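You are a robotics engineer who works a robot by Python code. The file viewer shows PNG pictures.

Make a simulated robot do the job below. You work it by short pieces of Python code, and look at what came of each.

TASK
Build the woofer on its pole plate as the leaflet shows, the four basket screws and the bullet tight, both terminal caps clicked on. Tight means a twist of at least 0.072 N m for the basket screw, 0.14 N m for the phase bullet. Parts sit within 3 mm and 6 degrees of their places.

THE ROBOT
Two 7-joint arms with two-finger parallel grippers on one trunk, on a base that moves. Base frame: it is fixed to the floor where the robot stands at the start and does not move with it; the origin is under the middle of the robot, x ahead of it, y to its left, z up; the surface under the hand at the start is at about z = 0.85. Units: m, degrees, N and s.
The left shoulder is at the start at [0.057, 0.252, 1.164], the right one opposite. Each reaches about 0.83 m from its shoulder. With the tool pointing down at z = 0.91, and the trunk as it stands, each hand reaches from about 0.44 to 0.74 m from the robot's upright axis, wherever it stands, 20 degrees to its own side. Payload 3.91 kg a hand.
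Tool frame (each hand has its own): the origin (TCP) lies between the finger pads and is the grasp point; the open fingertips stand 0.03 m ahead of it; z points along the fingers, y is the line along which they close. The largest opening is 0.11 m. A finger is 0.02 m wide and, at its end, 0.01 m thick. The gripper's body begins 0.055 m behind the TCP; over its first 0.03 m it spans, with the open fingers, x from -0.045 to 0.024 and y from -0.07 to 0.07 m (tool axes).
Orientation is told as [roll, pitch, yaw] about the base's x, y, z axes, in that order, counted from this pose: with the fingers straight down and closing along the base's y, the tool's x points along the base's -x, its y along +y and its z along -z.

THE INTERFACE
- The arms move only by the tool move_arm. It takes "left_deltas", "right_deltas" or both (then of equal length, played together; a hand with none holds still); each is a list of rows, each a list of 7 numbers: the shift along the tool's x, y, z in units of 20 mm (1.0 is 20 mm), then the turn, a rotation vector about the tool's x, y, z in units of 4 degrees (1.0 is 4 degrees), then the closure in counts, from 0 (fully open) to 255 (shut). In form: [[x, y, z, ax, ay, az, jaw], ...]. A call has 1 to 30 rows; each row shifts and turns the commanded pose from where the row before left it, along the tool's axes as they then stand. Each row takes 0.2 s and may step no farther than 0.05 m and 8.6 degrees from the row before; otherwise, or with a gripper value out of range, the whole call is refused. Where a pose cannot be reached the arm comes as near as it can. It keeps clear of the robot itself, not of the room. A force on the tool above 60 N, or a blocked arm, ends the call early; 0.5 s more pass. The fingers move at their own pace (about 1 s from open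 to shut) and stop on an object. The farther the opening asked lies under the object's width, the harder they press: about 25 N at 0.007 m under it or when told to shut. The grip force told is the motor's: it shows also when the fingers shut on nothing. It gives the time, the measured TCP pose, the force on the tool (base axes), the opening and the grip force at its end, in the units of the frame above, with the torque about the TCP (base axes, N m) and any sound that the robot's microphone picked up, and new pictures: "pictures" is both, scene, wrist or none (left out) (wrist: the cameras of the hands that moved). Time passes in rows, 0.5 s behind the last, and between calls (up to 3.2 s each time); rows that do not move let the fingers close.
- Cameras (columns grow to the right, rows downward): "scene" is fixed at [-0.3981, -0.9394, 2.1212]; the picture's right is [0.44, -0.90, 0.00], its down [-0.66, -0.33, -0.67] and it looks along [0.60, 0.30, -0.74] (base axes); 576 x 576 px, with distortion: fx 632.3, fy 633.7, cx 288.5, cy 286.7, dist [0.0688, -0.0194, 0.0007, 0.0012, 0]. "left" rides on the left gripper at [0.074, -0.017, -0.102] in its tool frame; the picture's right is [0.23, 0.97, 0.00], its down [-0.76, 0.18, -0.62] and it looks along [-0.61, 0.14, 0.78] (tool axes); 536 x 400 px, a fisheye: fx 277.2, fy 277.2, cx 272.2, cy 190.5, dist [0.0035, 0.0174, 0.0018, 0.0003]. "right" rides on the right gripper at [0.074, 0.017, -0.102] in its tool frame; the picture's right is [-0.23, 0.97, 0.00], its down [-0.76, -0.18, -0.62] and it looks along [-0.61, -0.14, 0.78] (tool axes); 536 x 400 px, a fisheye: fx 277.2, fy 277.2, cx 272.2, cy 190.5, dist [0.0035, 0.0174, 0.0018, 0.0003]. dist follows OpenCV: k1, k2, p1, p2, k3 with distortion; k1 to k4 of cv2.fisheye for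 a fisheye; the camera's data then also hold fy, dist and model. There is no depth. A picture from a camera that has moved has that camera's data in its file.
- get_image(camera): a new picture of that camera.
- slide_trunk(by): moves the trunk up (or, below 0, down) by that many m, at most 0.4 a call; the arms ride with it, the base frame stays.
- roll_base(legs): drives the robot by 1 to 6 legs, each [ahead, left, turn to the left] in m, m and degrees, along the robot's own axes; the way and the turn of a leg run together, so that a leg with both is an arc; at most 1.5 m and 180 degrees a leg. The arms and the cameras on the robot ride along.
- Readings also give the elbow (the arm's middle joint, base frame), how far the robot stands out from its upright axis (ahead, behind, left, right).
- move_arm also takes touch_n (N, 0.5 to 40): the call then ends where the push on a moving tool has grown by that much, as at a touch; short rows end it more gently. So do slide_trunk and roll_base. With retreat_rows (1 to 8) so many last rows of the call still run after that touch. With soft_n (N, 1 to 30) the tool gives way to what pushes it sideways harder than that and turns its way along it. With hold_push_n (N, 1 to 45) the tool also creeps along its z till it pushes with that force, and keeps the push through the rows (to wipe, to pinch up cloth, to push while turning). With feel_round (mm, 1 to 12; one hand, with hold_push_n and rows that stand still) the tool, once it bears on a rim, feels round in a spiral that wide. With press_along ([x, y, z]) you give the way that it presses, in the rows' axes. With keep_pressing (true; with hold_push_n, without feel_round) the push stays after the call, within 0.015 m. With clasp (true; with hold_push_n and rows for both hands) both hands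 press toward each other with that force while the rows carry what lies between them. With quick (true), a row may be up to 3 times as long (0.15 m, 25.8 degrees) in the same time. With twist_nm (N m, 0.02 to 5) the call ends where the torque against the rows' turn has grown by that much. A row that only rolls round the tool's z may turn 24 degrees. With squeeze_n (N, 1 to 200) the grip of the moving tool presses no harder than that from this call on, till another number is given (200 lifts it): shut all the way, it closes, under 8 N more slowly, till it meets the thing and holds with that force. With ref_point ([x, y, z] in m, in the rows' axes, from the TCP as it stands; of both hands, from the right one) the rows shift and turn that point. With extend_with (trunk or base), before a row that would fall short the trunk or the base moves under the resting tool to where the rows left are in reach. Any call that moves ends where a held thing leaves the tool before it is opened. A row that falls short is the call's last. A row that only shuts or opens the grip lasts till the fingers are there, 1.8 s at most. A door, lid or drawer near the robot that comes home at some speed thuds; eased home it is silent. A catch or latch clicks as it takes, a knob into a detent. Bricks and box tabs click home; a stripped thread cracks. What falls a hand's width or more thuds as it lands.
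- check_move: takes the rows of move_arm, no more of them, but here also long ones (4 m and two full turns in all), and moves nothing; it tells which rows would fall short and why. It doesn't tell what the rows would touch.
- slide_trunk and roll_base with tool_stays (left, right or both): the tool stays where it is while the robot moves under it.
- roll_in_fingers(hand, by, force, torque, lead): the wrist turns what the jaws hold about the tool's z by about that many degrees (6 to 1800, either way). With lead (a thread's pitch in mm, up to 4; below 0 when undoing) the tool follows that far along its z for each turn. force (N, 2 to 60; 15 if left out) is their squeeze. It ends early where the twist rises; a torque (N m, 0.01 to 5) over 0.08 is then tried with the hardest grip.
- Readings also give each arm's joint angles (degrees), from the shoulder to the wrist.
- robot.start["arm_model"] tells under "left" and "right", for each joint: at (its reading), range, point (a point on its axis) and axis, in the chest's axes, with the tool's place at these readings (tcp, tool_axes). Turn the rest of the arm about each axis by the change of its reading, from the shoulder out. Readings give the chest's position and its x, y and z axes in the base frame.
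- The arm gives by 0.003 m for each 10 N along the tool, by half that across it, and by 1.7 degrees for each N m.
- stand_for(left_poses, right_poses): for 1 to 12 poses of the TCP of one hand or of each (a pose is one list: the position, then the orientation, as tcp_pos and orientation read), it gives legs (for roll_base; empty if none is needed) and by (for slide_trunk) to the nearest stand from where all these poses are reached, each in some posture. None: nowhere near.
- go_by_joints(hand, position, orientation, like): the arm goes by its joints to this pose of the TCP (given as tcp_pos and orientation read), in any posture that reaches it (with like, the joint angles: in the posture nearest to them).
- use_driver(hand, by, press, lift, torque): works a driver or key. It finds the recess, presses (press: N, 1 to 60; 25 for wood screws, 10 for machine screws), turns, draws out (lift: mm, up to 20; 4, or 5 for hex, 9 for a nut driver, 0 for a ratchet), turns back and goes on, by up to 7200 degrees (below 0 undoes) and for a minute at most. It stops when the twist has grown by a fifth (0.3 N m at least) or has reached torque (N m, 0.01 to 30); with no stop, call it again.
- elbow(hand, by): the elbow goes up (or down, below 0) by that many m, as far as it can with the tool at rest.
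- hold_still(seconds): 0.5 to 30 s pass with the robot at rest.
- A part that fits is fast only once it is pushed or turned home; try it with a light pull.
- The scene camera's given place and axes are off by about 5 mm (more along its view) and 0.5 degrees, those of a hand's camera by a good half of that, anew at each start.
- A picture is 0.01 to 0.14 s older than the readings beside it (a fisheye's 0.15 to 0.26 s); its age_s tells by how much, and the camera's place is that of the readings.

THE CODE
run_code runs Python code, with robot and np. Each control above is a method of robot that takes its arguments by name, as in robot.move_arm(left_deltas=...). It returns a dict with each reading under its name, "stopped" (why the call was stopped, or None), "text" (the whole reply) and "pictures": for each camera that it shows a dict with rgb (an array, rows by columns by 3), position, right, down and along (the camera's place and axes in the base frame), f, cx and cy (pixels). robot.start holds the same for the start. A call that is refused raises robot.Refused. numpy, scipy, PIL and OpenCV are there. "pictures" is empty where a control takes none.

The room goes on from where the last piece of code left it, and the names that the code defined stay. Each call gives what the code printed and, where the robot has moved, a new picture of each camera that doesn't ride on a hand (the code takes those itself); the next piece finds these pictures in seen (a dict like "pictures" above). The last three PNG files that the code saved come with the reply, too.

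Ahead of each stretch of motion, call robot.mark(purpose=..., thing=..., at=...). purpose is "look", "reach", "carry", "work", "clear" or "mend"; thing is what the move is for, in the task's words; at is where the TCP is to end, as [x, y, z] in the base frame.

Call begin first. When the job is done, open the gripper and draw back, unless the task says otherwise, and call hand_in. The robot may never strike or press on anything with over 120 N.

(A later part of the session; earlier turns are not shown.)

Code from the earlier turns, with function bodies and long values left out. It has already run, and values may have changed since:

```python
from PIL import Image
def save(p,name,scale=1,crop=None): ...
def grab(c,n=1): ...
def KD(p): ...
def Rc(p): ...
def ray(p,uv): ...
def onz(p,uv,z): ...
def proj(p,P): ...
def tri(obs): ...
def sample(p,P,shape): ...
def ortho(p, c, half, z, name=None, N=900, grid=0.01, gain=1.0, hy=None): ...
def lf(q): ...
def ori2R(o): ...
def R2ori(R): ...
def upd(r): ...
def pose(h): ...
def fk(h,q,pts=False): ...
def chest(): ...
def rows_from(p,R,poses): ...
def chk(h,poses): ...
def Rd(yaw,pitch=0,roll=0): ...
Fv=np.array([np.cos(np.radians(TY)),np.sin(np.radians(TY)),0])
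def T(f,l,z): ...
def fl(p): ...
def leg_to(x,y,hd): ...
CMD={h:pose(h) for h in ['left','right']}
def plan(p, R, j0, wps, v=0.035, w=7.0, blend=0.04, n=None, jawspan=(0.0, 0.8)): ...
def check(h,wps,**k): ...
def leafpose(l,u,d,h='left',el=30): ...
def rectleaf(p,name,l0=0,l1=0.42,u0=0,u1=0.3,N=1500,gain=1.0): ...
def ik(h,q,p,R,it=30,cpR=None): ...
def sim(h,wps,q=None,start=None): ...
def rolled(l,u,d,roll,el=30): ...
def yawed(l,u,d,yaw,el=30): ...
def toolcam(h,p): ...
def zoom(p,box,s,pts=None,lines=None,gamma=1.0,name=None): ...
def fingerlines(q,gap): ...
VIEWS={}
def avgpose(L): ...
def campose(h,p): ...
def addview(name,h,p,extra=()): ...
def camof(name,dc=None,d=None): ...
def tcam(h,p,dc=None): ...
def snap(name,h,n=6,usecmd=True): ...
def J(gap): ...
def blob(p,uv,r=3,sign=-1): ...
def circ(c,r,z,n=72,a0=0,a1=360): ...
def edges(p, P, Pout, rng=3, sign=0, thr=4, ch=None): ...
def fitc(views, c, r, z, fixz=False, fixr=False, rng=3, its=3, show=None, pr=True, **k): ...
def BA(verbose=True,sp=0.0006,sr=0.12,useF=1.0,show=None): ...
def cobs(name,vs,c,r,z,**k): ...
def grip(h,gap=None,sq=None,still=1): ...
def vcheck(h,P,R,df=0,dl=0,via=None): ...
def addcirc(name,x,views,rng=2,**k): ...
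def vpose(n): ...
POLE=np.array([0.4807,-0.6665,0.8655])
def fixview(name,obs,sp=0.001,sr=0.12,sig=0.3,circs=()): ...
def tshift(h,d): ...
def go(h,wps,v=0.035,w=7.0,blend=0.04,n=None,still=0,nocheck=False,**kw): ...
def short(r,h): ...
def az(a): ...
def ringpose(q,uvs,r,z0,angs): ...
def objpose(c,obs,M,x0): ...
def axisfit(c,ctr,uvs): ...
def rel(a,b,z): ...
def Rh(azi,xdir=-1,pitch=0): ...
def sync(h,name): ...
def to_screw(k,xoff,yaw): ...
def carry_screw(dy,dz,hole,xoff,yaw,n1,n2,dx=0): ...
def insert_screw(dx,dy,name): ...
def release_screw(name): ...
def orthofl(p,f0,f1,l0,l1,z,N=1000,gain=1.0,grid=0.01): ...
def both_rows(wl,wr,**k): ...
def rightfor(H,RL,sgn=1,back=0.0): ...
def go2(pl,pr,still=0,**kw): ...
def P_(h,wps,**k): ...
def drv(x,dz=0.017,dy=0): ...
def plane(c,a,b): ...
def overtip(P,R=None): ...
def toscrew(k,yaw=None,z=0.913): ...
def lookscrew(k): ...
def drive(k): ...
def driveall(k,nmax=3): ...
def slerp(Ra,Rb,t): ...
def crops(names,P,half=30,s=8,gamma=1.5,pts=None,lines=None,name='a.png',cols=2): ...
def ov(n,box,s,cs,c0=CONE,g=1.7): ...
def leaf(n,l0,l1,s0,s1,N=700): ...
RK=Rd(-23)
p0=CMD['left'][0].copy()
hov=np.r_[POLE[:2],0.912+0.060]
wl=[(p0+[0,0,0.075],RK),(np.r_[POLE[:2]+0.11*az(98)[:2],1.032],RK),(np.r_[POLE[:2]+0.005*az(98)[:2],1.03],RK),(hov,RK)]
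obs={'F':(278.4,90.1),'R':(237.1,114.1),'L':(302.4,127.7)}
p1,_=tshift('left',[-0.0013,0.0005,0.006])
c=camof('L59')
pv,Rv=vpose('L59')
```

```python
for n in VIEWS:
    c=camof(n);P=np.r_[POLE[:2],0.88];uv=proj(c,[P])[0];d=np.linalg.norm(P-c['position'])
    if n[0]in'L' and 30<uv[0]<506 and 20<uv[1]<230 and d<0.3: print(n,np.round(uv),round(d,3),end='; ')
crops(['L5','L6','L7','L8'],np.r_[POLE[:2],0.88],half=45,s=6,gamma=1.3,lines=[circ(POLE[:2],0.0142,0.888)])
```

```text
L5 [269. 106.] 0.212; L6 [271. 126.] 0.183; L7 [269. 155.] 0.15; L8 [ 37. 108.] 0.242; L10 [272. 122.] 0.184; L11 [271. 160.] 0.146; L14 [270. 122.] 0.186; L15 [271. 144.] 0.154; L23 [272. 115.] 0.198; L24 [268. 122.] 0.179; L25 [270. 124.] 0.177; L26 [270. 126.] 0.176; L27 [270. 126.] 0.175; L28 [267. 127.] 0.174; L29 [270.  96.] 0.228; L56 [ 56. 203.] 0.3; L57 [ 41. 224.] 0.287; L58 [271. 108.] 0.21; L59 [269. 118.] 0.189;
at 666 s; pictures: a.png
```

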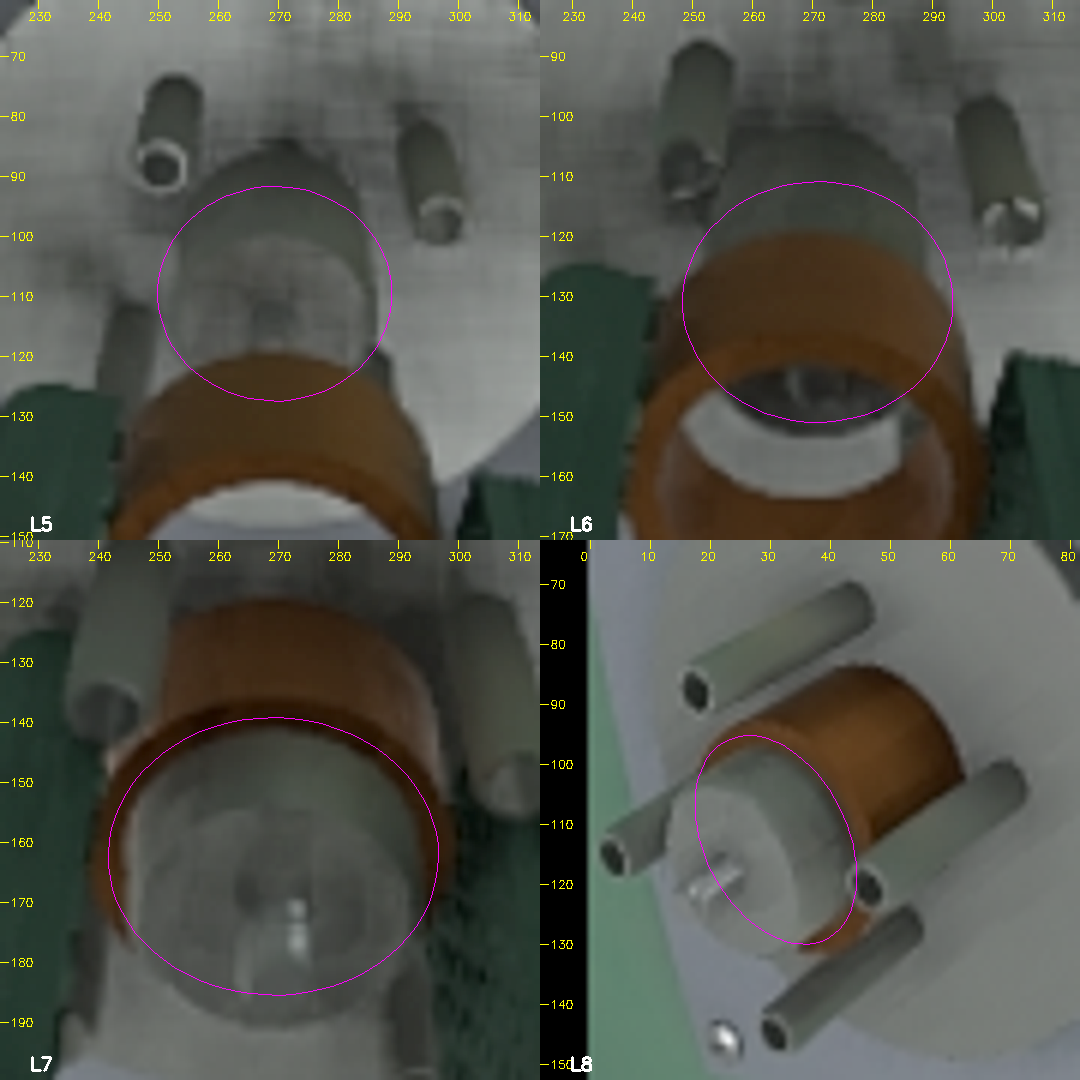

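```python
V=[camof(n) for n in('L16','L20','L17','L22')]
C0,res=tri([(V[0],(417.5,21)),(V[1],(499.5,83))]);print(C0,res)
o1=fitc(V,C0[:2],0.042,0.851,rng=5,its=4)
o2=fitc(V,C0[:2],0.0145,C0[2],rng=2,its=4)
o3=fitc(V,C0[:2],0.017,C0[2],rng=2,its=4)
crops(['L16','L20','L17','L22'],C0,half=50,s=6,gamma=1.3,lines=[circ(o[:2],o[2],o[3]) for o in(o1,o2,o3)]+[circ(o3[:2],o3[2],0.852)])
```

```text
[ 0.3901 -0.2873  0.8578] [array([-0.2,  0.5]), array([ 0.2, -0.4])]
circle c=(0.3904,-0.2867) r=0.0423 z=0.8513 n=[55, 87, 56, 38] medres=0.35
circle c=(0.3889,-0.2879) r=0.0147 z=0.8598 n=[75, 77, 88, 76] medres=0.40
circle c=(0.3893,-0.2885) r=0.0156 z=0.8590 n=[69, 85, 77, 75] medres=0.69
at 666 s; pictures: a.png
```

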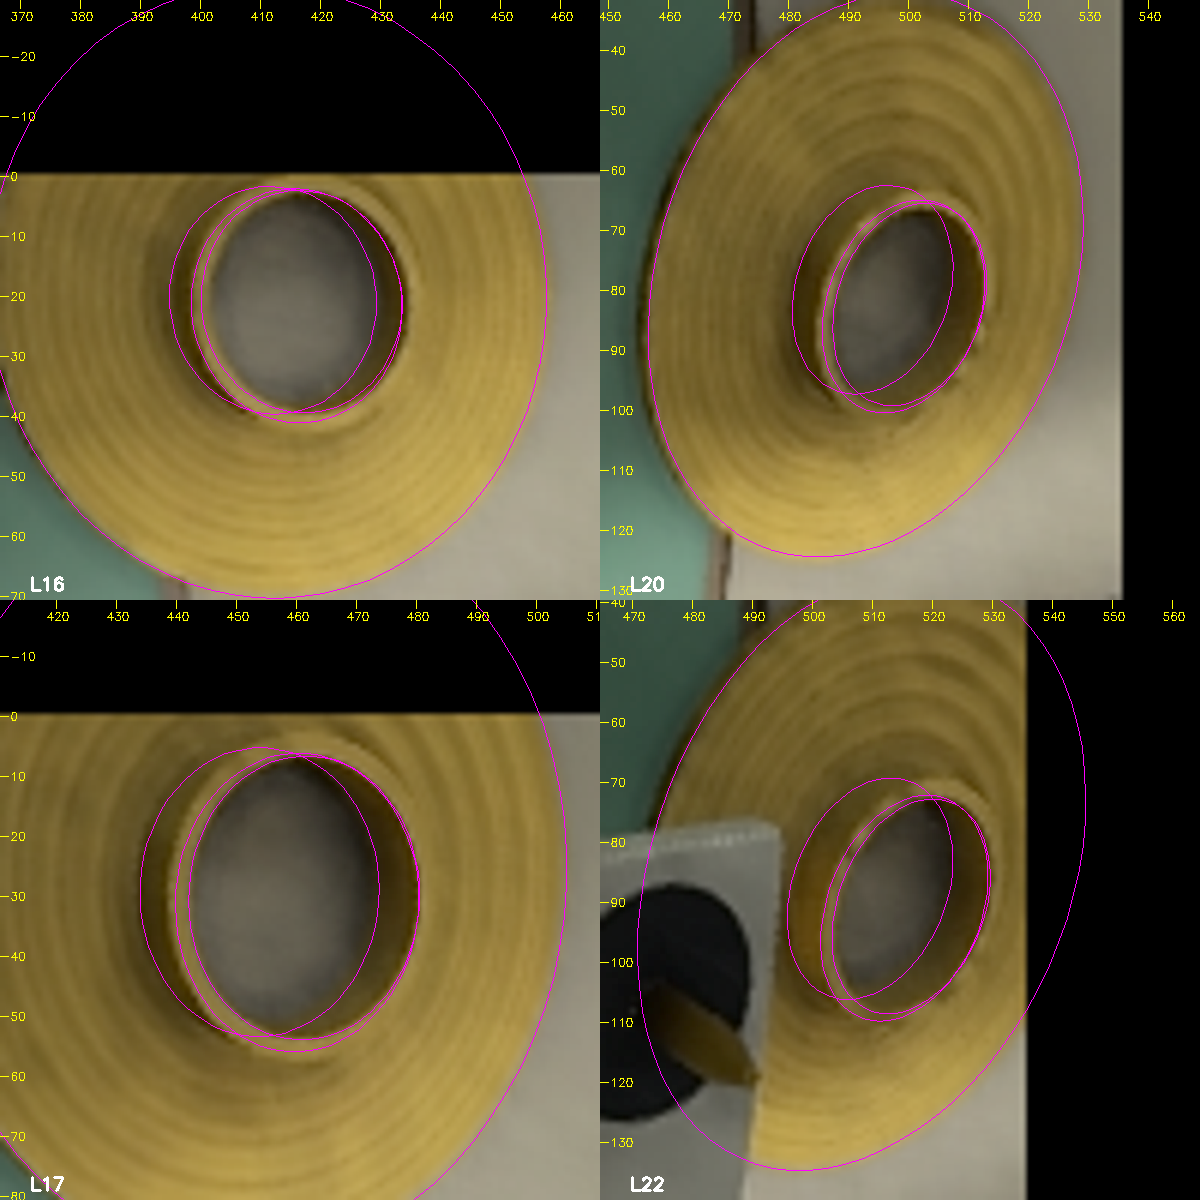

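```python
p,R=CMD['left']
SPD=np.array([0.390,-0.287])
ps=np.r_[SPD,0.8525+0.0316]
wl=[(p+[0,0,0.065],RK),(np.r_[POLE[:2]+0.13*az(105)[:2],1.012],RK,J(0.048)),(np.r_[SPD+0.03*az(-75)[:2],0.96],RK),(ps+[0,0,0.025],RK)]
check('left',wl+[(ps,RK)])
robot.mark(purpose='clear',thing='voice coil',at=[float(x) for x in p+[0,0,0.065]])
r=go('left',[(p-[0,0,0.0012],R)],n=1)
r=grip('left',gap=0.040,still=1)
snap('L60','left')
robot.mark(purpose='reach',thing='spider',at=[float(x) for x in ps])
r=go('left',wl,blend=0.03,still=2)
snap('L61','left');snap('sc61','scene');c=camof('L61')
zoom(c,(170,50,370,230),5,gamma=1.2,lines=[proj(c,circ(SPD,0.0423,0.8515)),proj(c,circ(SPD,0.017,0.858))],name='a.png')
cS=camof('sc61');zoom(cS,(325,315,375,365),18,gamma=1.5,lines=[proj(cS,circ(POLE[:2],0.014,0.929))],name='b.png');
```

```text
left 17 every row is in reach
t=666.6 left pos=[0.4806, -0.6648, 0.9479] ori=[0.1, 0.1, -23.1] F=[0.3, -0.5, -0.2] T=[-0.03, 0.0, -0.01] gap=0.0273 grip=11.6 q=[110.1, 4.7, -87.3, 67.9, -94.7, 90.5, -117.0]  
   err mm [-1.7  1.  -0.2] deg [ 0.13  0.05 -0.1 ]
t=667.4 left pos=[0.4806, -0.6647, 0.9479] ori=[0.0, 0.1, -22.9] F=[0.5, 0.1, 0.1] T=[-0.01, -0.03, 0.0] gap=0.0404 grip=0.1 q=[110.1, 4.7, -87.3, 67.9, -94.7, 90.5, -117.0] ['left_mean force: [0.31, 0.01, 0.29]'] 
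t=671.1 left pos=[0.3874, -0.2872, 0.9091] ori=[-0.1, 0.1, -23.0] F=[0.0, -1.3, -0.3] T=[-0.02, 0.01, 0.04] gap=0.0484 grip=0.1 q=[99.3, 75.3, -87.0, 140.0, -101.4, 85.4, -115.0] ['left_mean force: [-0.01, -0.09, -0.27]'] 
   err mm [-2.6 -0.2  0. ] deg [-0.05  0.13  0.  ]
at 671 s; pictures: scene, a.png, b.png
```

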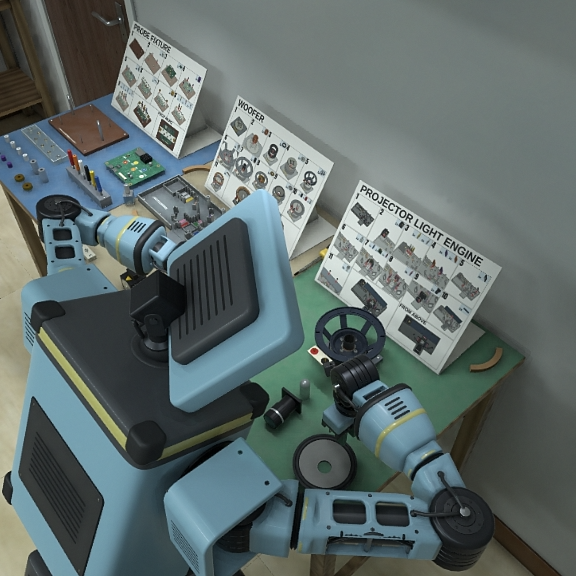

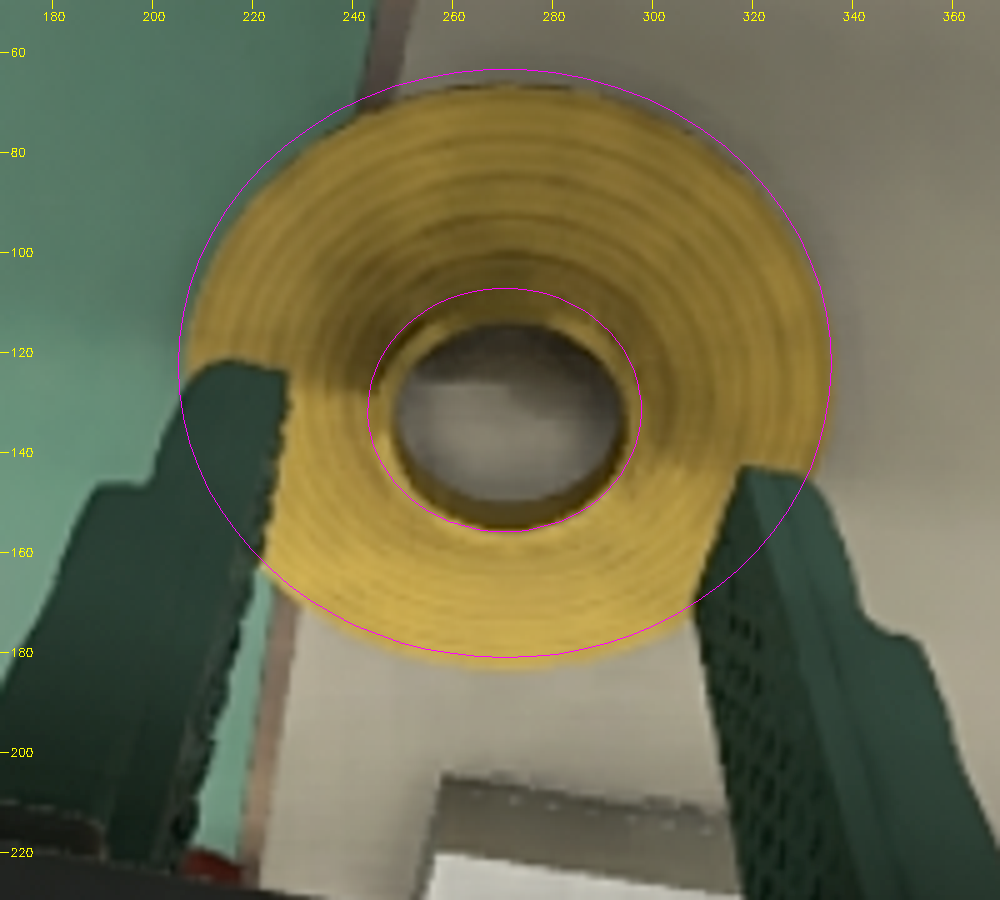

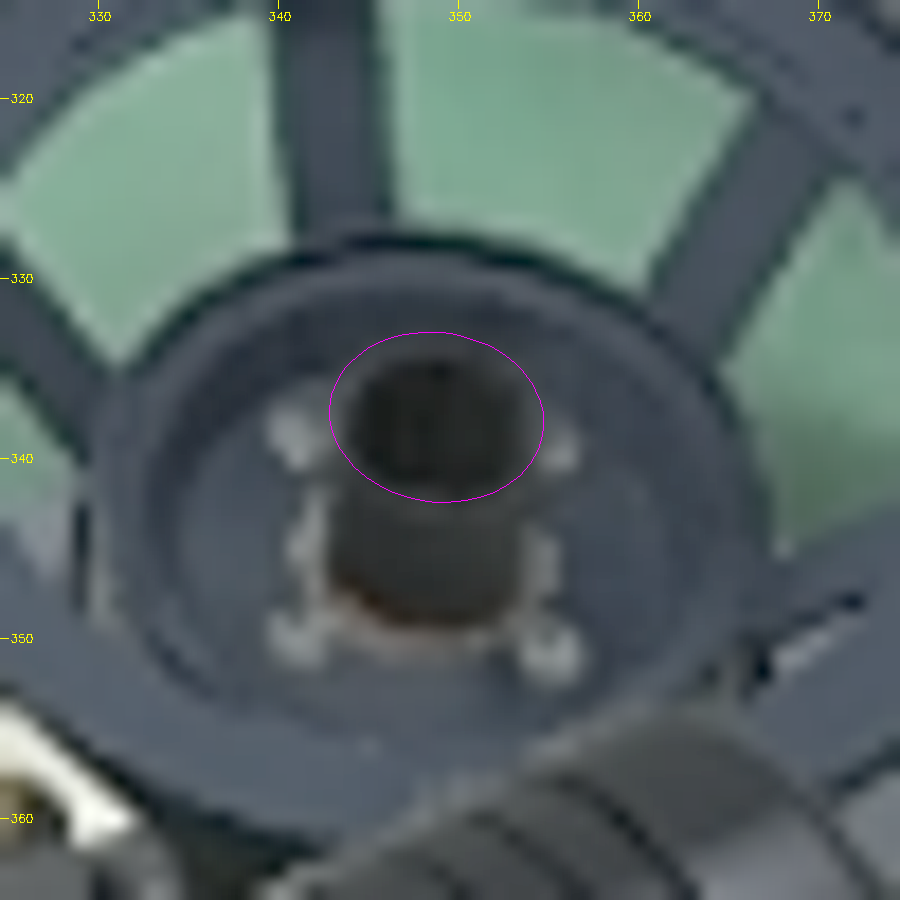

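```python
c=camof('L61');pv,Rv=vpose('L61')
o=fitc([c],SPD+0.002*Fv[:2],0.0423,0.8515,fixz=True,rng=3)
o2=fitc([c],o[:2],0.0146,0.858,fixz=True,rng=2)
print(Rv.T@(np.r_[o[:2],0.8515]-pv),Rv.T@(np.r_[o2[:2],0.858]-pv),pv,CMD['left'][0])
d=o[:2]-pv[:2]
ps2=np.r_[CMD['left'][0][:2]+d,ps[2]]
r=go('left',[(ps2+[0,0,0.012],RK)],n=2)
r=go('left',[(ps2-[0,0,0.003],RK)],v=0.004,touch_n=2.5)
print(CMD['left'][0])
```

```text
circle c=(0.3922,-0.2868) r=0.0424 z=0.8515 n=[74] medres=0.20
circle c=(0.3922,-0.2868) r=0.0148 z=0.8580 n=[88] medres=0.10
[-0.0031  0.0017  0.058 ] [-0.0031  0.0017  0.0515] [ 0.3888 -0.2872  0.9095] [ 0.39   -0.287   0.9091]
t=671.9 left pos=[0.3901, -0.2859, 0.8966] ori=[-0.1, 0.2, -23.0] F=[0.2, 0.1, -1.7] T=[0.04, 0.0, 0.01] gap=0.0484 grip=0.1 q=[97.6, 75.0, -87.9, 138.7, -103.6, 83.9, -115.7]  
   err mm [-3.3  0.7  0.5] deg [-0.01  0.22  0.  ]
t=673.8 left pos=[0.3903, -0.2862, 0.8826] ori=[-0.1, 0.1, -23.0] F=[-0.5, 0.3, 0.7] T=[0.02, -0.02, 0.02] gap=0.0484 grip=0.0 q=[97.0, 74.4, -90.8, 137.7, -106.1, 81.8, -115.6] ["stopped in row 6 (left hand): the force on the tool changed by as much as was asked; the commanded pose now lies on the row's line, as far along as the tool got"] 
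   err mm [-3.1  0.4  1.5] deg [-0.05  0.13  0.  ]
[ 0.3903 -0.2862  0.8826]
at 674 s; pictures: scene
```

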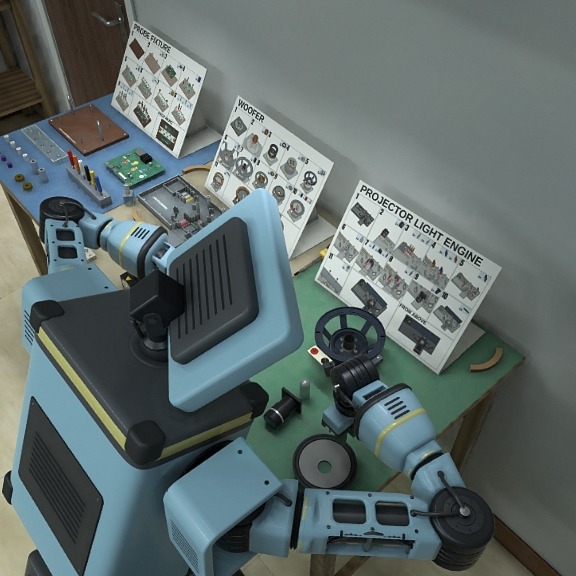

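```python
CMD['left']=(np.r_[ps2[:2],0.8826],RK)
r=grip('left',sq=15,still=2)
snap('L62','left');c=camof('L62');pv,Rv=vpose('L62')
o=fitc([(c,100,215),(c,-75,30)],pv[:2],0.0424,0.8515,fixz=True,rng=3)
o2=fitc([c],pv[:2],0.0147,0.858,fixz=True,rng=3)
print(Rv.T@(np.r_[o[:2],0.8515]-pv),Rv.T@(np.r_[o2[:2],0.858]-pv),pv,CMD['left'][0])
zoom(c,(170,50,370,230),5,gamma=1.2,lines=[proj(c,circ(o[:2],o[2],o[3])),proj(c,circ(o2[:2],o2[2],o2[3]))],name='a.png');
```

```text
t=674.9 left pos=[0.3903, -0.2861, 0.8828] ori=[0.0, 0.1, -23.0] F=[-0.6, -0.1, -0.4] T=[-0.01, 0.02, -0.01] gap=0.0336 grip=14.3 q=[97.1, 74.4, -90.7, 137.7, -106.1, 81.8, -115.6] ['left_mean force: [0.06, -0.2, 0.2]'] 
circle c=(0.3918,-0.2863) r=0.0427 z=0.8515 n=[27, 16] medres=0.17
circle c=(0.3922,-0.2860) r=0.0148 z=0.8580 n=[86] medres=0.12
[ 0.0001 -0.0003  0.0316] [-0.0001  0.0002  0.0251] [ 0.392  -0.2861  0.8831] [ 0.3934 -0.2866  0.8826]
at 675 s; pictures: scene, a.png
```

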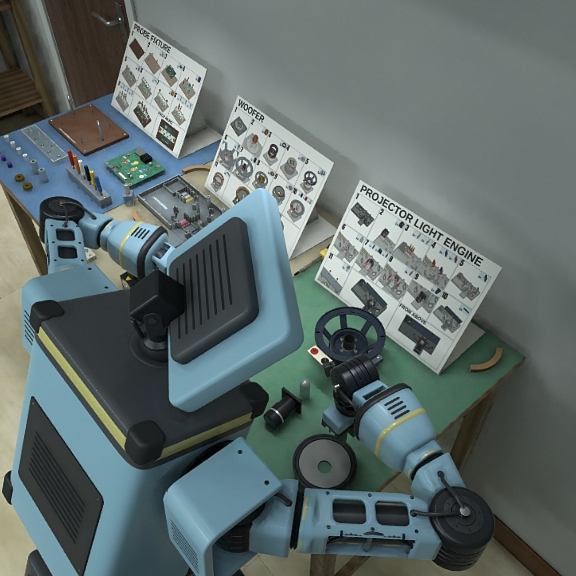

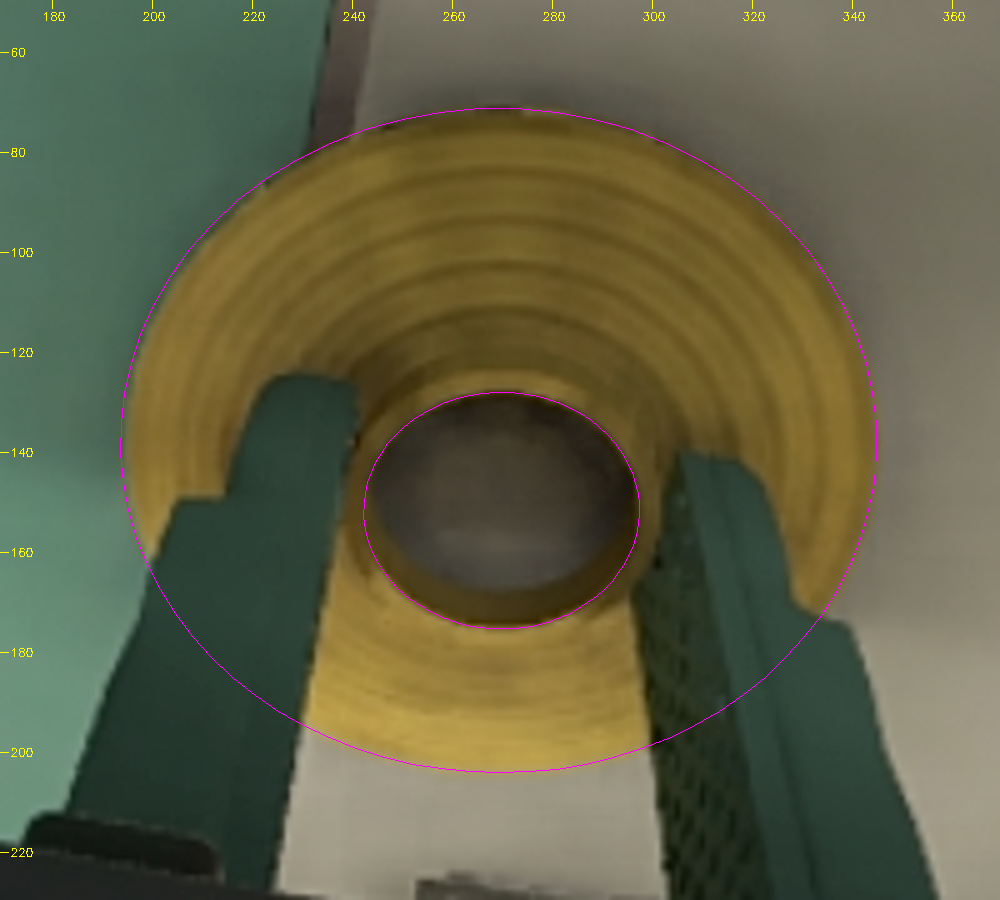

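```python
p0=CMD['left'][0].copy()
PL=np.array([0.4823,-0.6658])
hov=np.r_[PL,0.937+0.0335]
wl=[(p0+[0.004,-0.002,0.055],RK),(np.r_[POLE[:2]+0.17*az(103)[:2],1.005],RK),(np.r_[PL+0.003*az(103)[:2],1.005],RK),(hov,RK)]
robot.mark(purpose='carry',thing='spider',at=[float(POLE[0]),float(POLE[1]),0.941])
r=go('left',wl,blend=0.025,still=2)
snap('L63','left');snap('sc63','scene');c=camof('L63');pv,Rv=vpose('L63')
zoom(c,(150,10,390,230),4,gamma=1.4,name='a.png')
zoom(camof('sc63'),(315,305,385,370),13,gamma=1.4,name='b.png');
```

```text
t=678.8 left pos=[0.4797, -0.6655, 0.9689] ori=[0.0, 0.1, -23.0] F=[1.0, -0.2, 0.5] T=[0.02, -0.01, -0.01] gap=0.0336 grip=14.3 q=[111.9, 4.6, -85.7, 68.0, -93.8, 92.8, -116.8] ['left_mean force: [-0.13, -0.34, -0.39]'] 
   err mm [-2.6  0.3 -1.6] deg [0.04 0.09 0.  ]
at 679 s; pictures: scene, a.png, b.png
```

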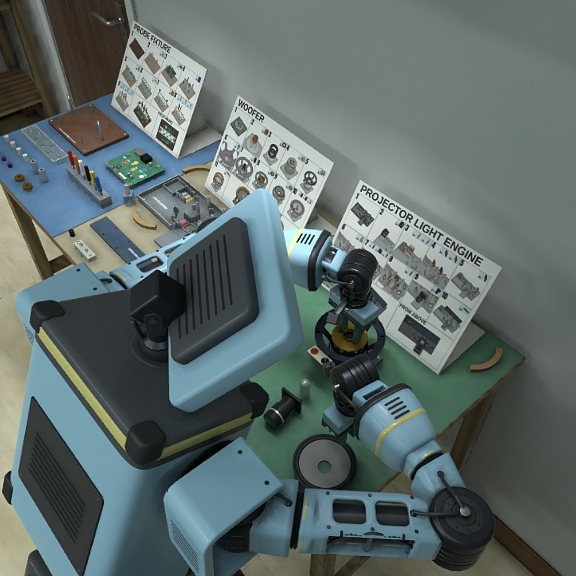

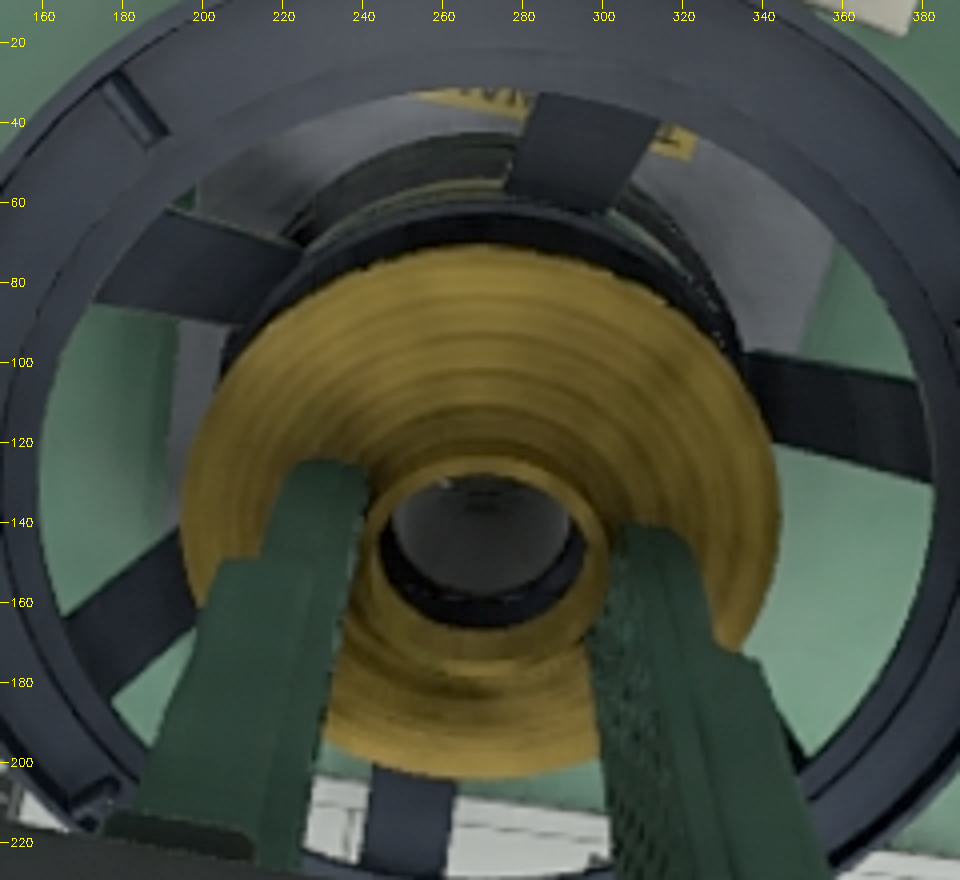

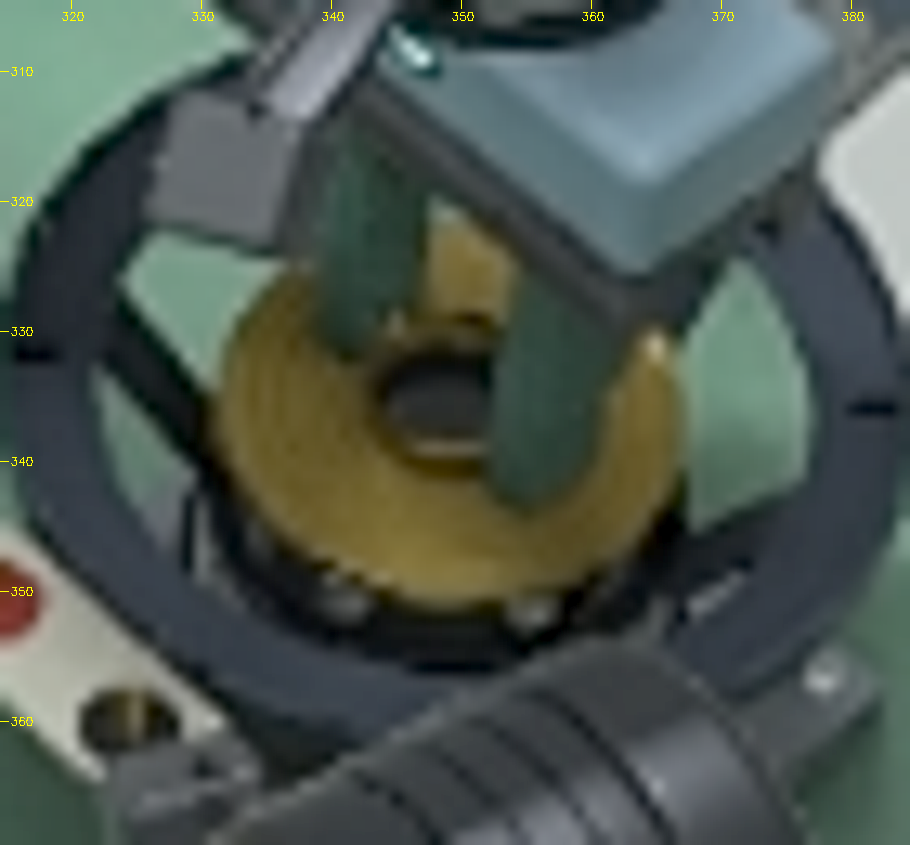

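```python
c=camof('L63');pv,Rv=vpose('L63')
o=fitc([(c,50,265)],POLE[:2],0.064,0.939,rng=4,fixz=False,fixr=True);print(Rv.T@(np.r_[o[:2],o[3]]-pv))
o=fitc([(c,50,265)],POLE[:2],0.064,0.939,rng=4,fixz=True);print(Rv.T@(np.r_[o[:2],o[3]]-pv))
o4=fitc([(c,-120,75)],pv[:2],0.0128,0.929,rng=3,fixz=True);print(Rv.T@(np.r_[o4[:2],o4[3]]-pv))
o5=fitc([(c,100,215)],pv[:2],0.0448,0.9129,rng=3,fixz=True,fixr=True);print(Rv.T@(np.r_[o5[:2],o5[3]]-pv))
zoom(c,(230,110,310,180),12,gamma=2,lines=[proj(c,circ(pv[:2],0.0128,0.929)),proj(c,circ(pv[:2],0.014,0.929))],name='a.png');print(pv)
```

```text
circle c=(0.4826,-0.6652) r=0.0640 z=0.9397 n=[50] medres=0.17
[-0.0011  0.001   0.0305]
circle c=(0.4830,-0.6653) r=0.0643 z=0.9390 n=[50] medres=0.17
[-0.0015  0.0011  0.0311]
circle c=(0.4815,-0.6656) r=0.0129 z=0.9290 n=[46] medres=0.11
[-0.0002  0.0003  0.0411]
circle c=(0.4796,-0.6677) r=0.0448 z=0.9129 n=[15] medres=0.49
[ 0.0006 -0.0024  0.0572]
[ 0.4812 -0.6658  0.9701]
at 679 s; pictures: a.png
```

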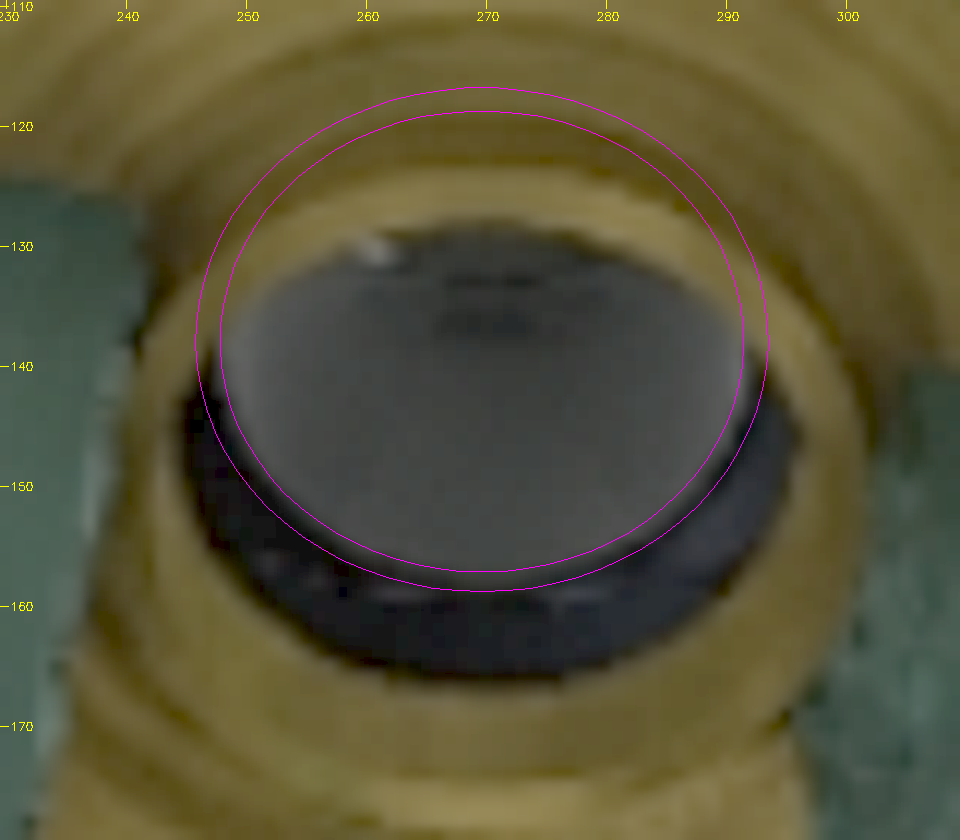

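```python
p1,_=tshift('left',[-0.0004,0.0004,0])
r=go('left',[(np.r_[p1[:2],0.936],RK)],v=0.004,touch_n=2.5)
if r['stopped']: CMD['left']=(np.r_[p1[:2],CMD['left'][0][2]],RK)
print('spider bottom',CMD['left'][0][2]-0.0335)
snap('L64','left');snap('sc64','scene');c=camof('L64');pv,Rv=vpose('L64')
zoom(c,(150,10,390,230),4,gamma=1.4,name='a.png')
zoom(camof('sc64'),(315,305,385,370),13,gamma=1.4,name='b.png');
```

```text
t=681.4 left pos=[0.4802, -0.6656, 0.943] ori=[0.0, 0.1, -23.0] F=[0.0, -0.6, -0.1] T=[-0.01, -0.01, 0.03] gap=0.0336 grip=14.2 q=[109.6, 4.6, -87.1, 67.7, -95.4, 90.5, -117.1] ["stopped in row 10 (left hand): the force on the tool changed by as much as was asked; the commanded pose now lies on the row's line, as far along as the tool got"] 
   err mm [-2.6 -0.   7. ] deg [0.04 0.09 0.  ]
spider bottom 0.9095
at 681 s; pictures: scene, a.png, b.png
```

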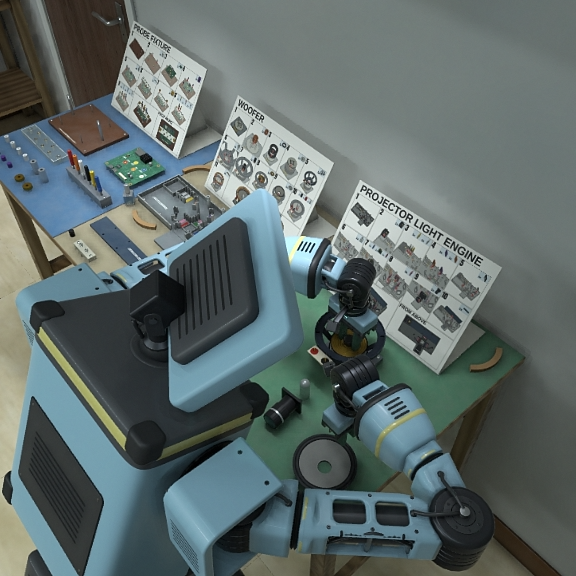

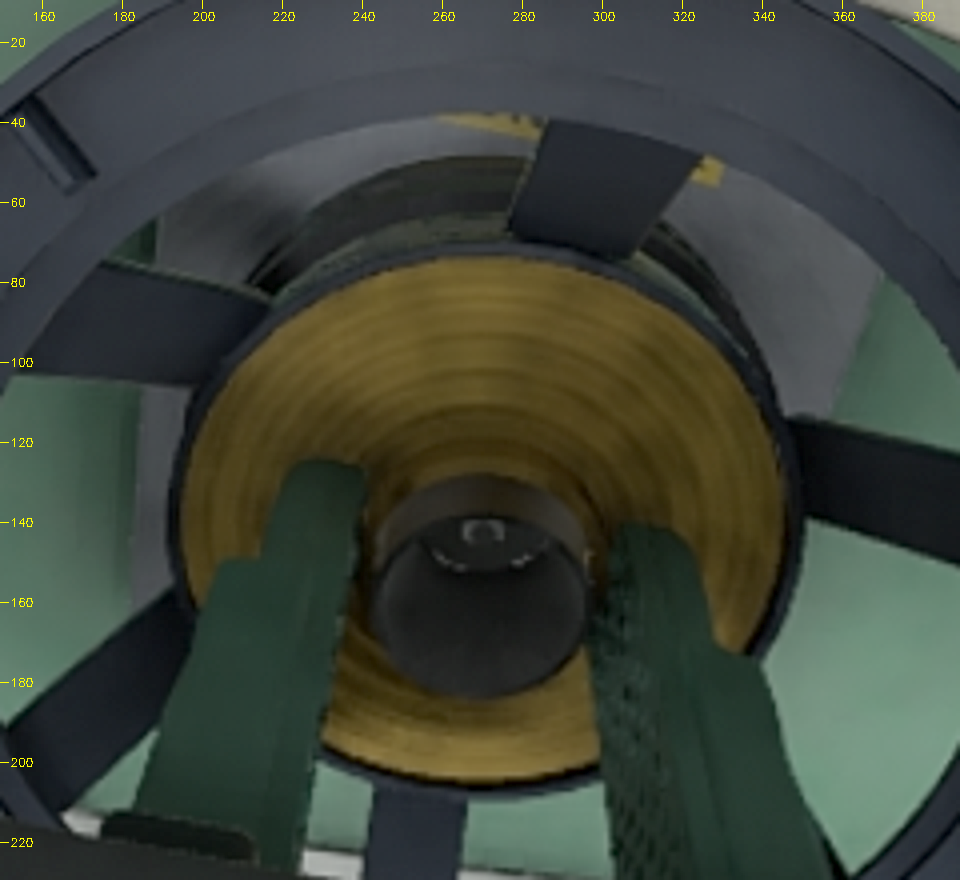

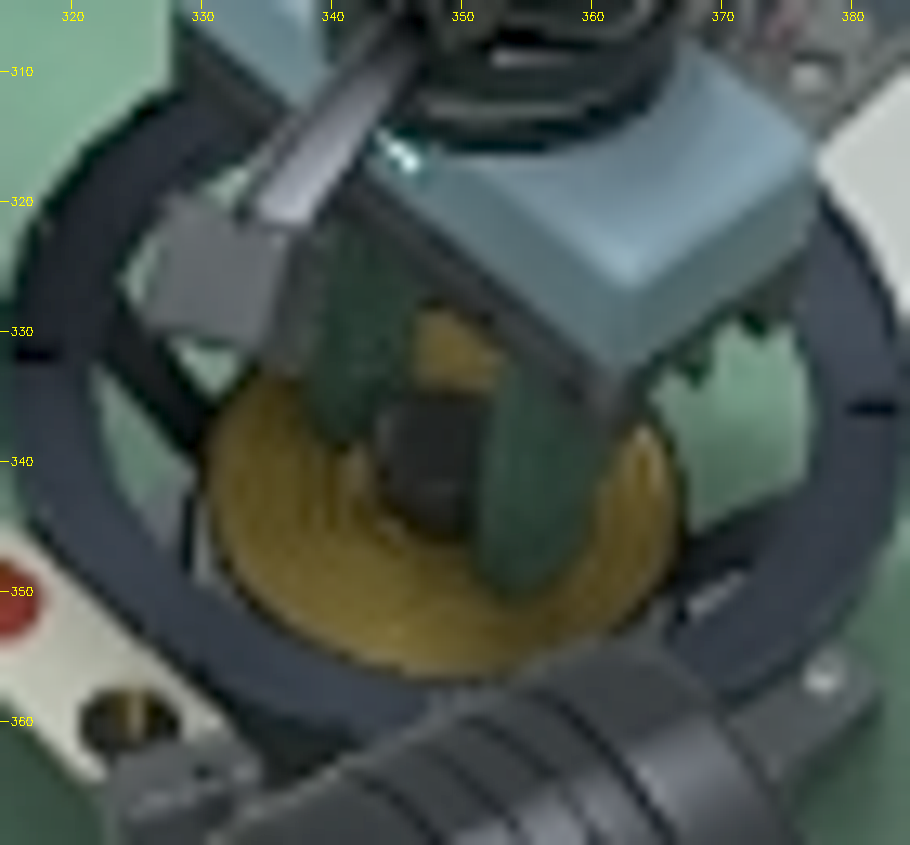

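```python
RCP=np.array([0.465,-0.352,0.86])
for n in VIEWS:
    c=camof(n);uv=proj(c,[RCP])[0];d=np.linalg.norm(RCP-c['position'])
    if n[0]in'LR' and 10<uv[0]<526 and 10<uv[1]<235 and d<0.3: print(n,np.round(uv),round(d,3),end='; ')
crops(['L16','L56','L17','L57'],RCP,half=34,s=8,gamma=1.3)
```

```text
L12 [49. 57.] 0.267; L16 [402. 134.] 0.26; L17 [432. 168.] 0.219; L18 [414. 144.] 0.244; L19 [431. 167.] 0.219; L20 [462. 181.] 0.29; L21 [489. 216.] 0.262; L22 [472. 193.] 0.277; L56 [402. 116.] 0.219; L57 [416. 134.] 0.196; L61 [208. 230.] 0.229;
at 681 s; pictures: a.png
```

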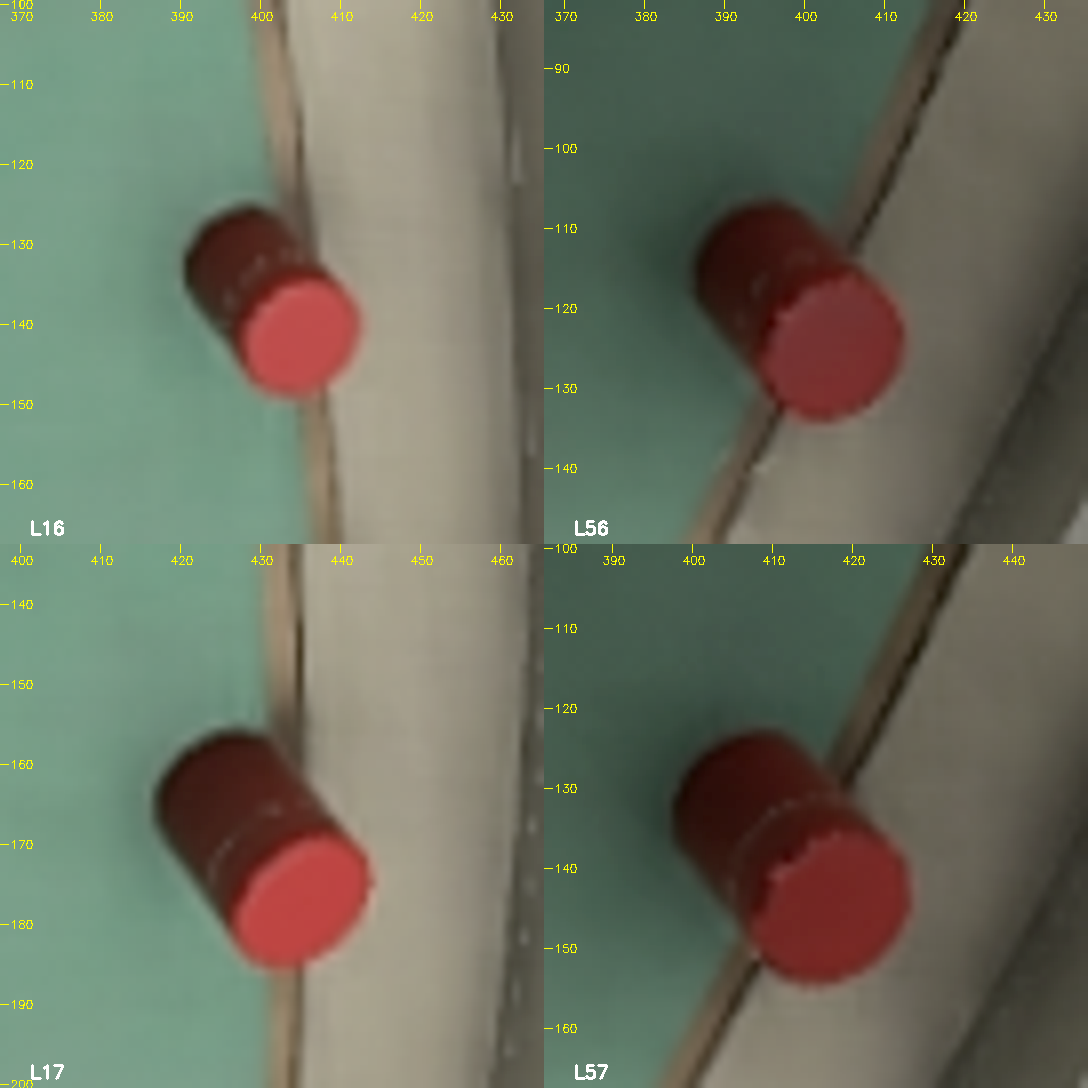

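```python
V=[camof(n) for n in('L16','L56','L17','L57')]
X,res=tri(list(zip(V,[(405.1,141.9),(403.6,125.1),(435.2,177.2),(417.4,144.9)])));print(X,res,fl(X))
o=fitc(V,X[:2],0.0066,X[2],rng=2)
im1=orthofl(camof('L56'),0.48,0.66,-0.22,-0.04,0.8495,700,1.3);im2=orthofl(camof('L56'),0.48,0.66,-0.22,-0.04,0.89,700,1.3)
Image.fromarray(np.hstack([im1,im2])).save('a.png')
crops(['L16','L56','L17','L57'],X-[0,0,0.01],half=25,s=10,gamma=1.5,lines=[circ(o[:2],o[2],z) for z in(0.8495,o[3])],name='b.png')
```

```text
[ 0.4686 -0.354   0.8671] [array([ 0. , -0.1]), array([-0.6, -0.2]), array([0.7, 0.3]), array([ 0. , -0.3])] [ 0.5689 -0.1458]
circle c=(0.4690,-0.3538) r=0.0075 z=0.8670 n=[87, 88, 85, 85] medres=0.35
at 681 s; pictures: a.png, b.png
```

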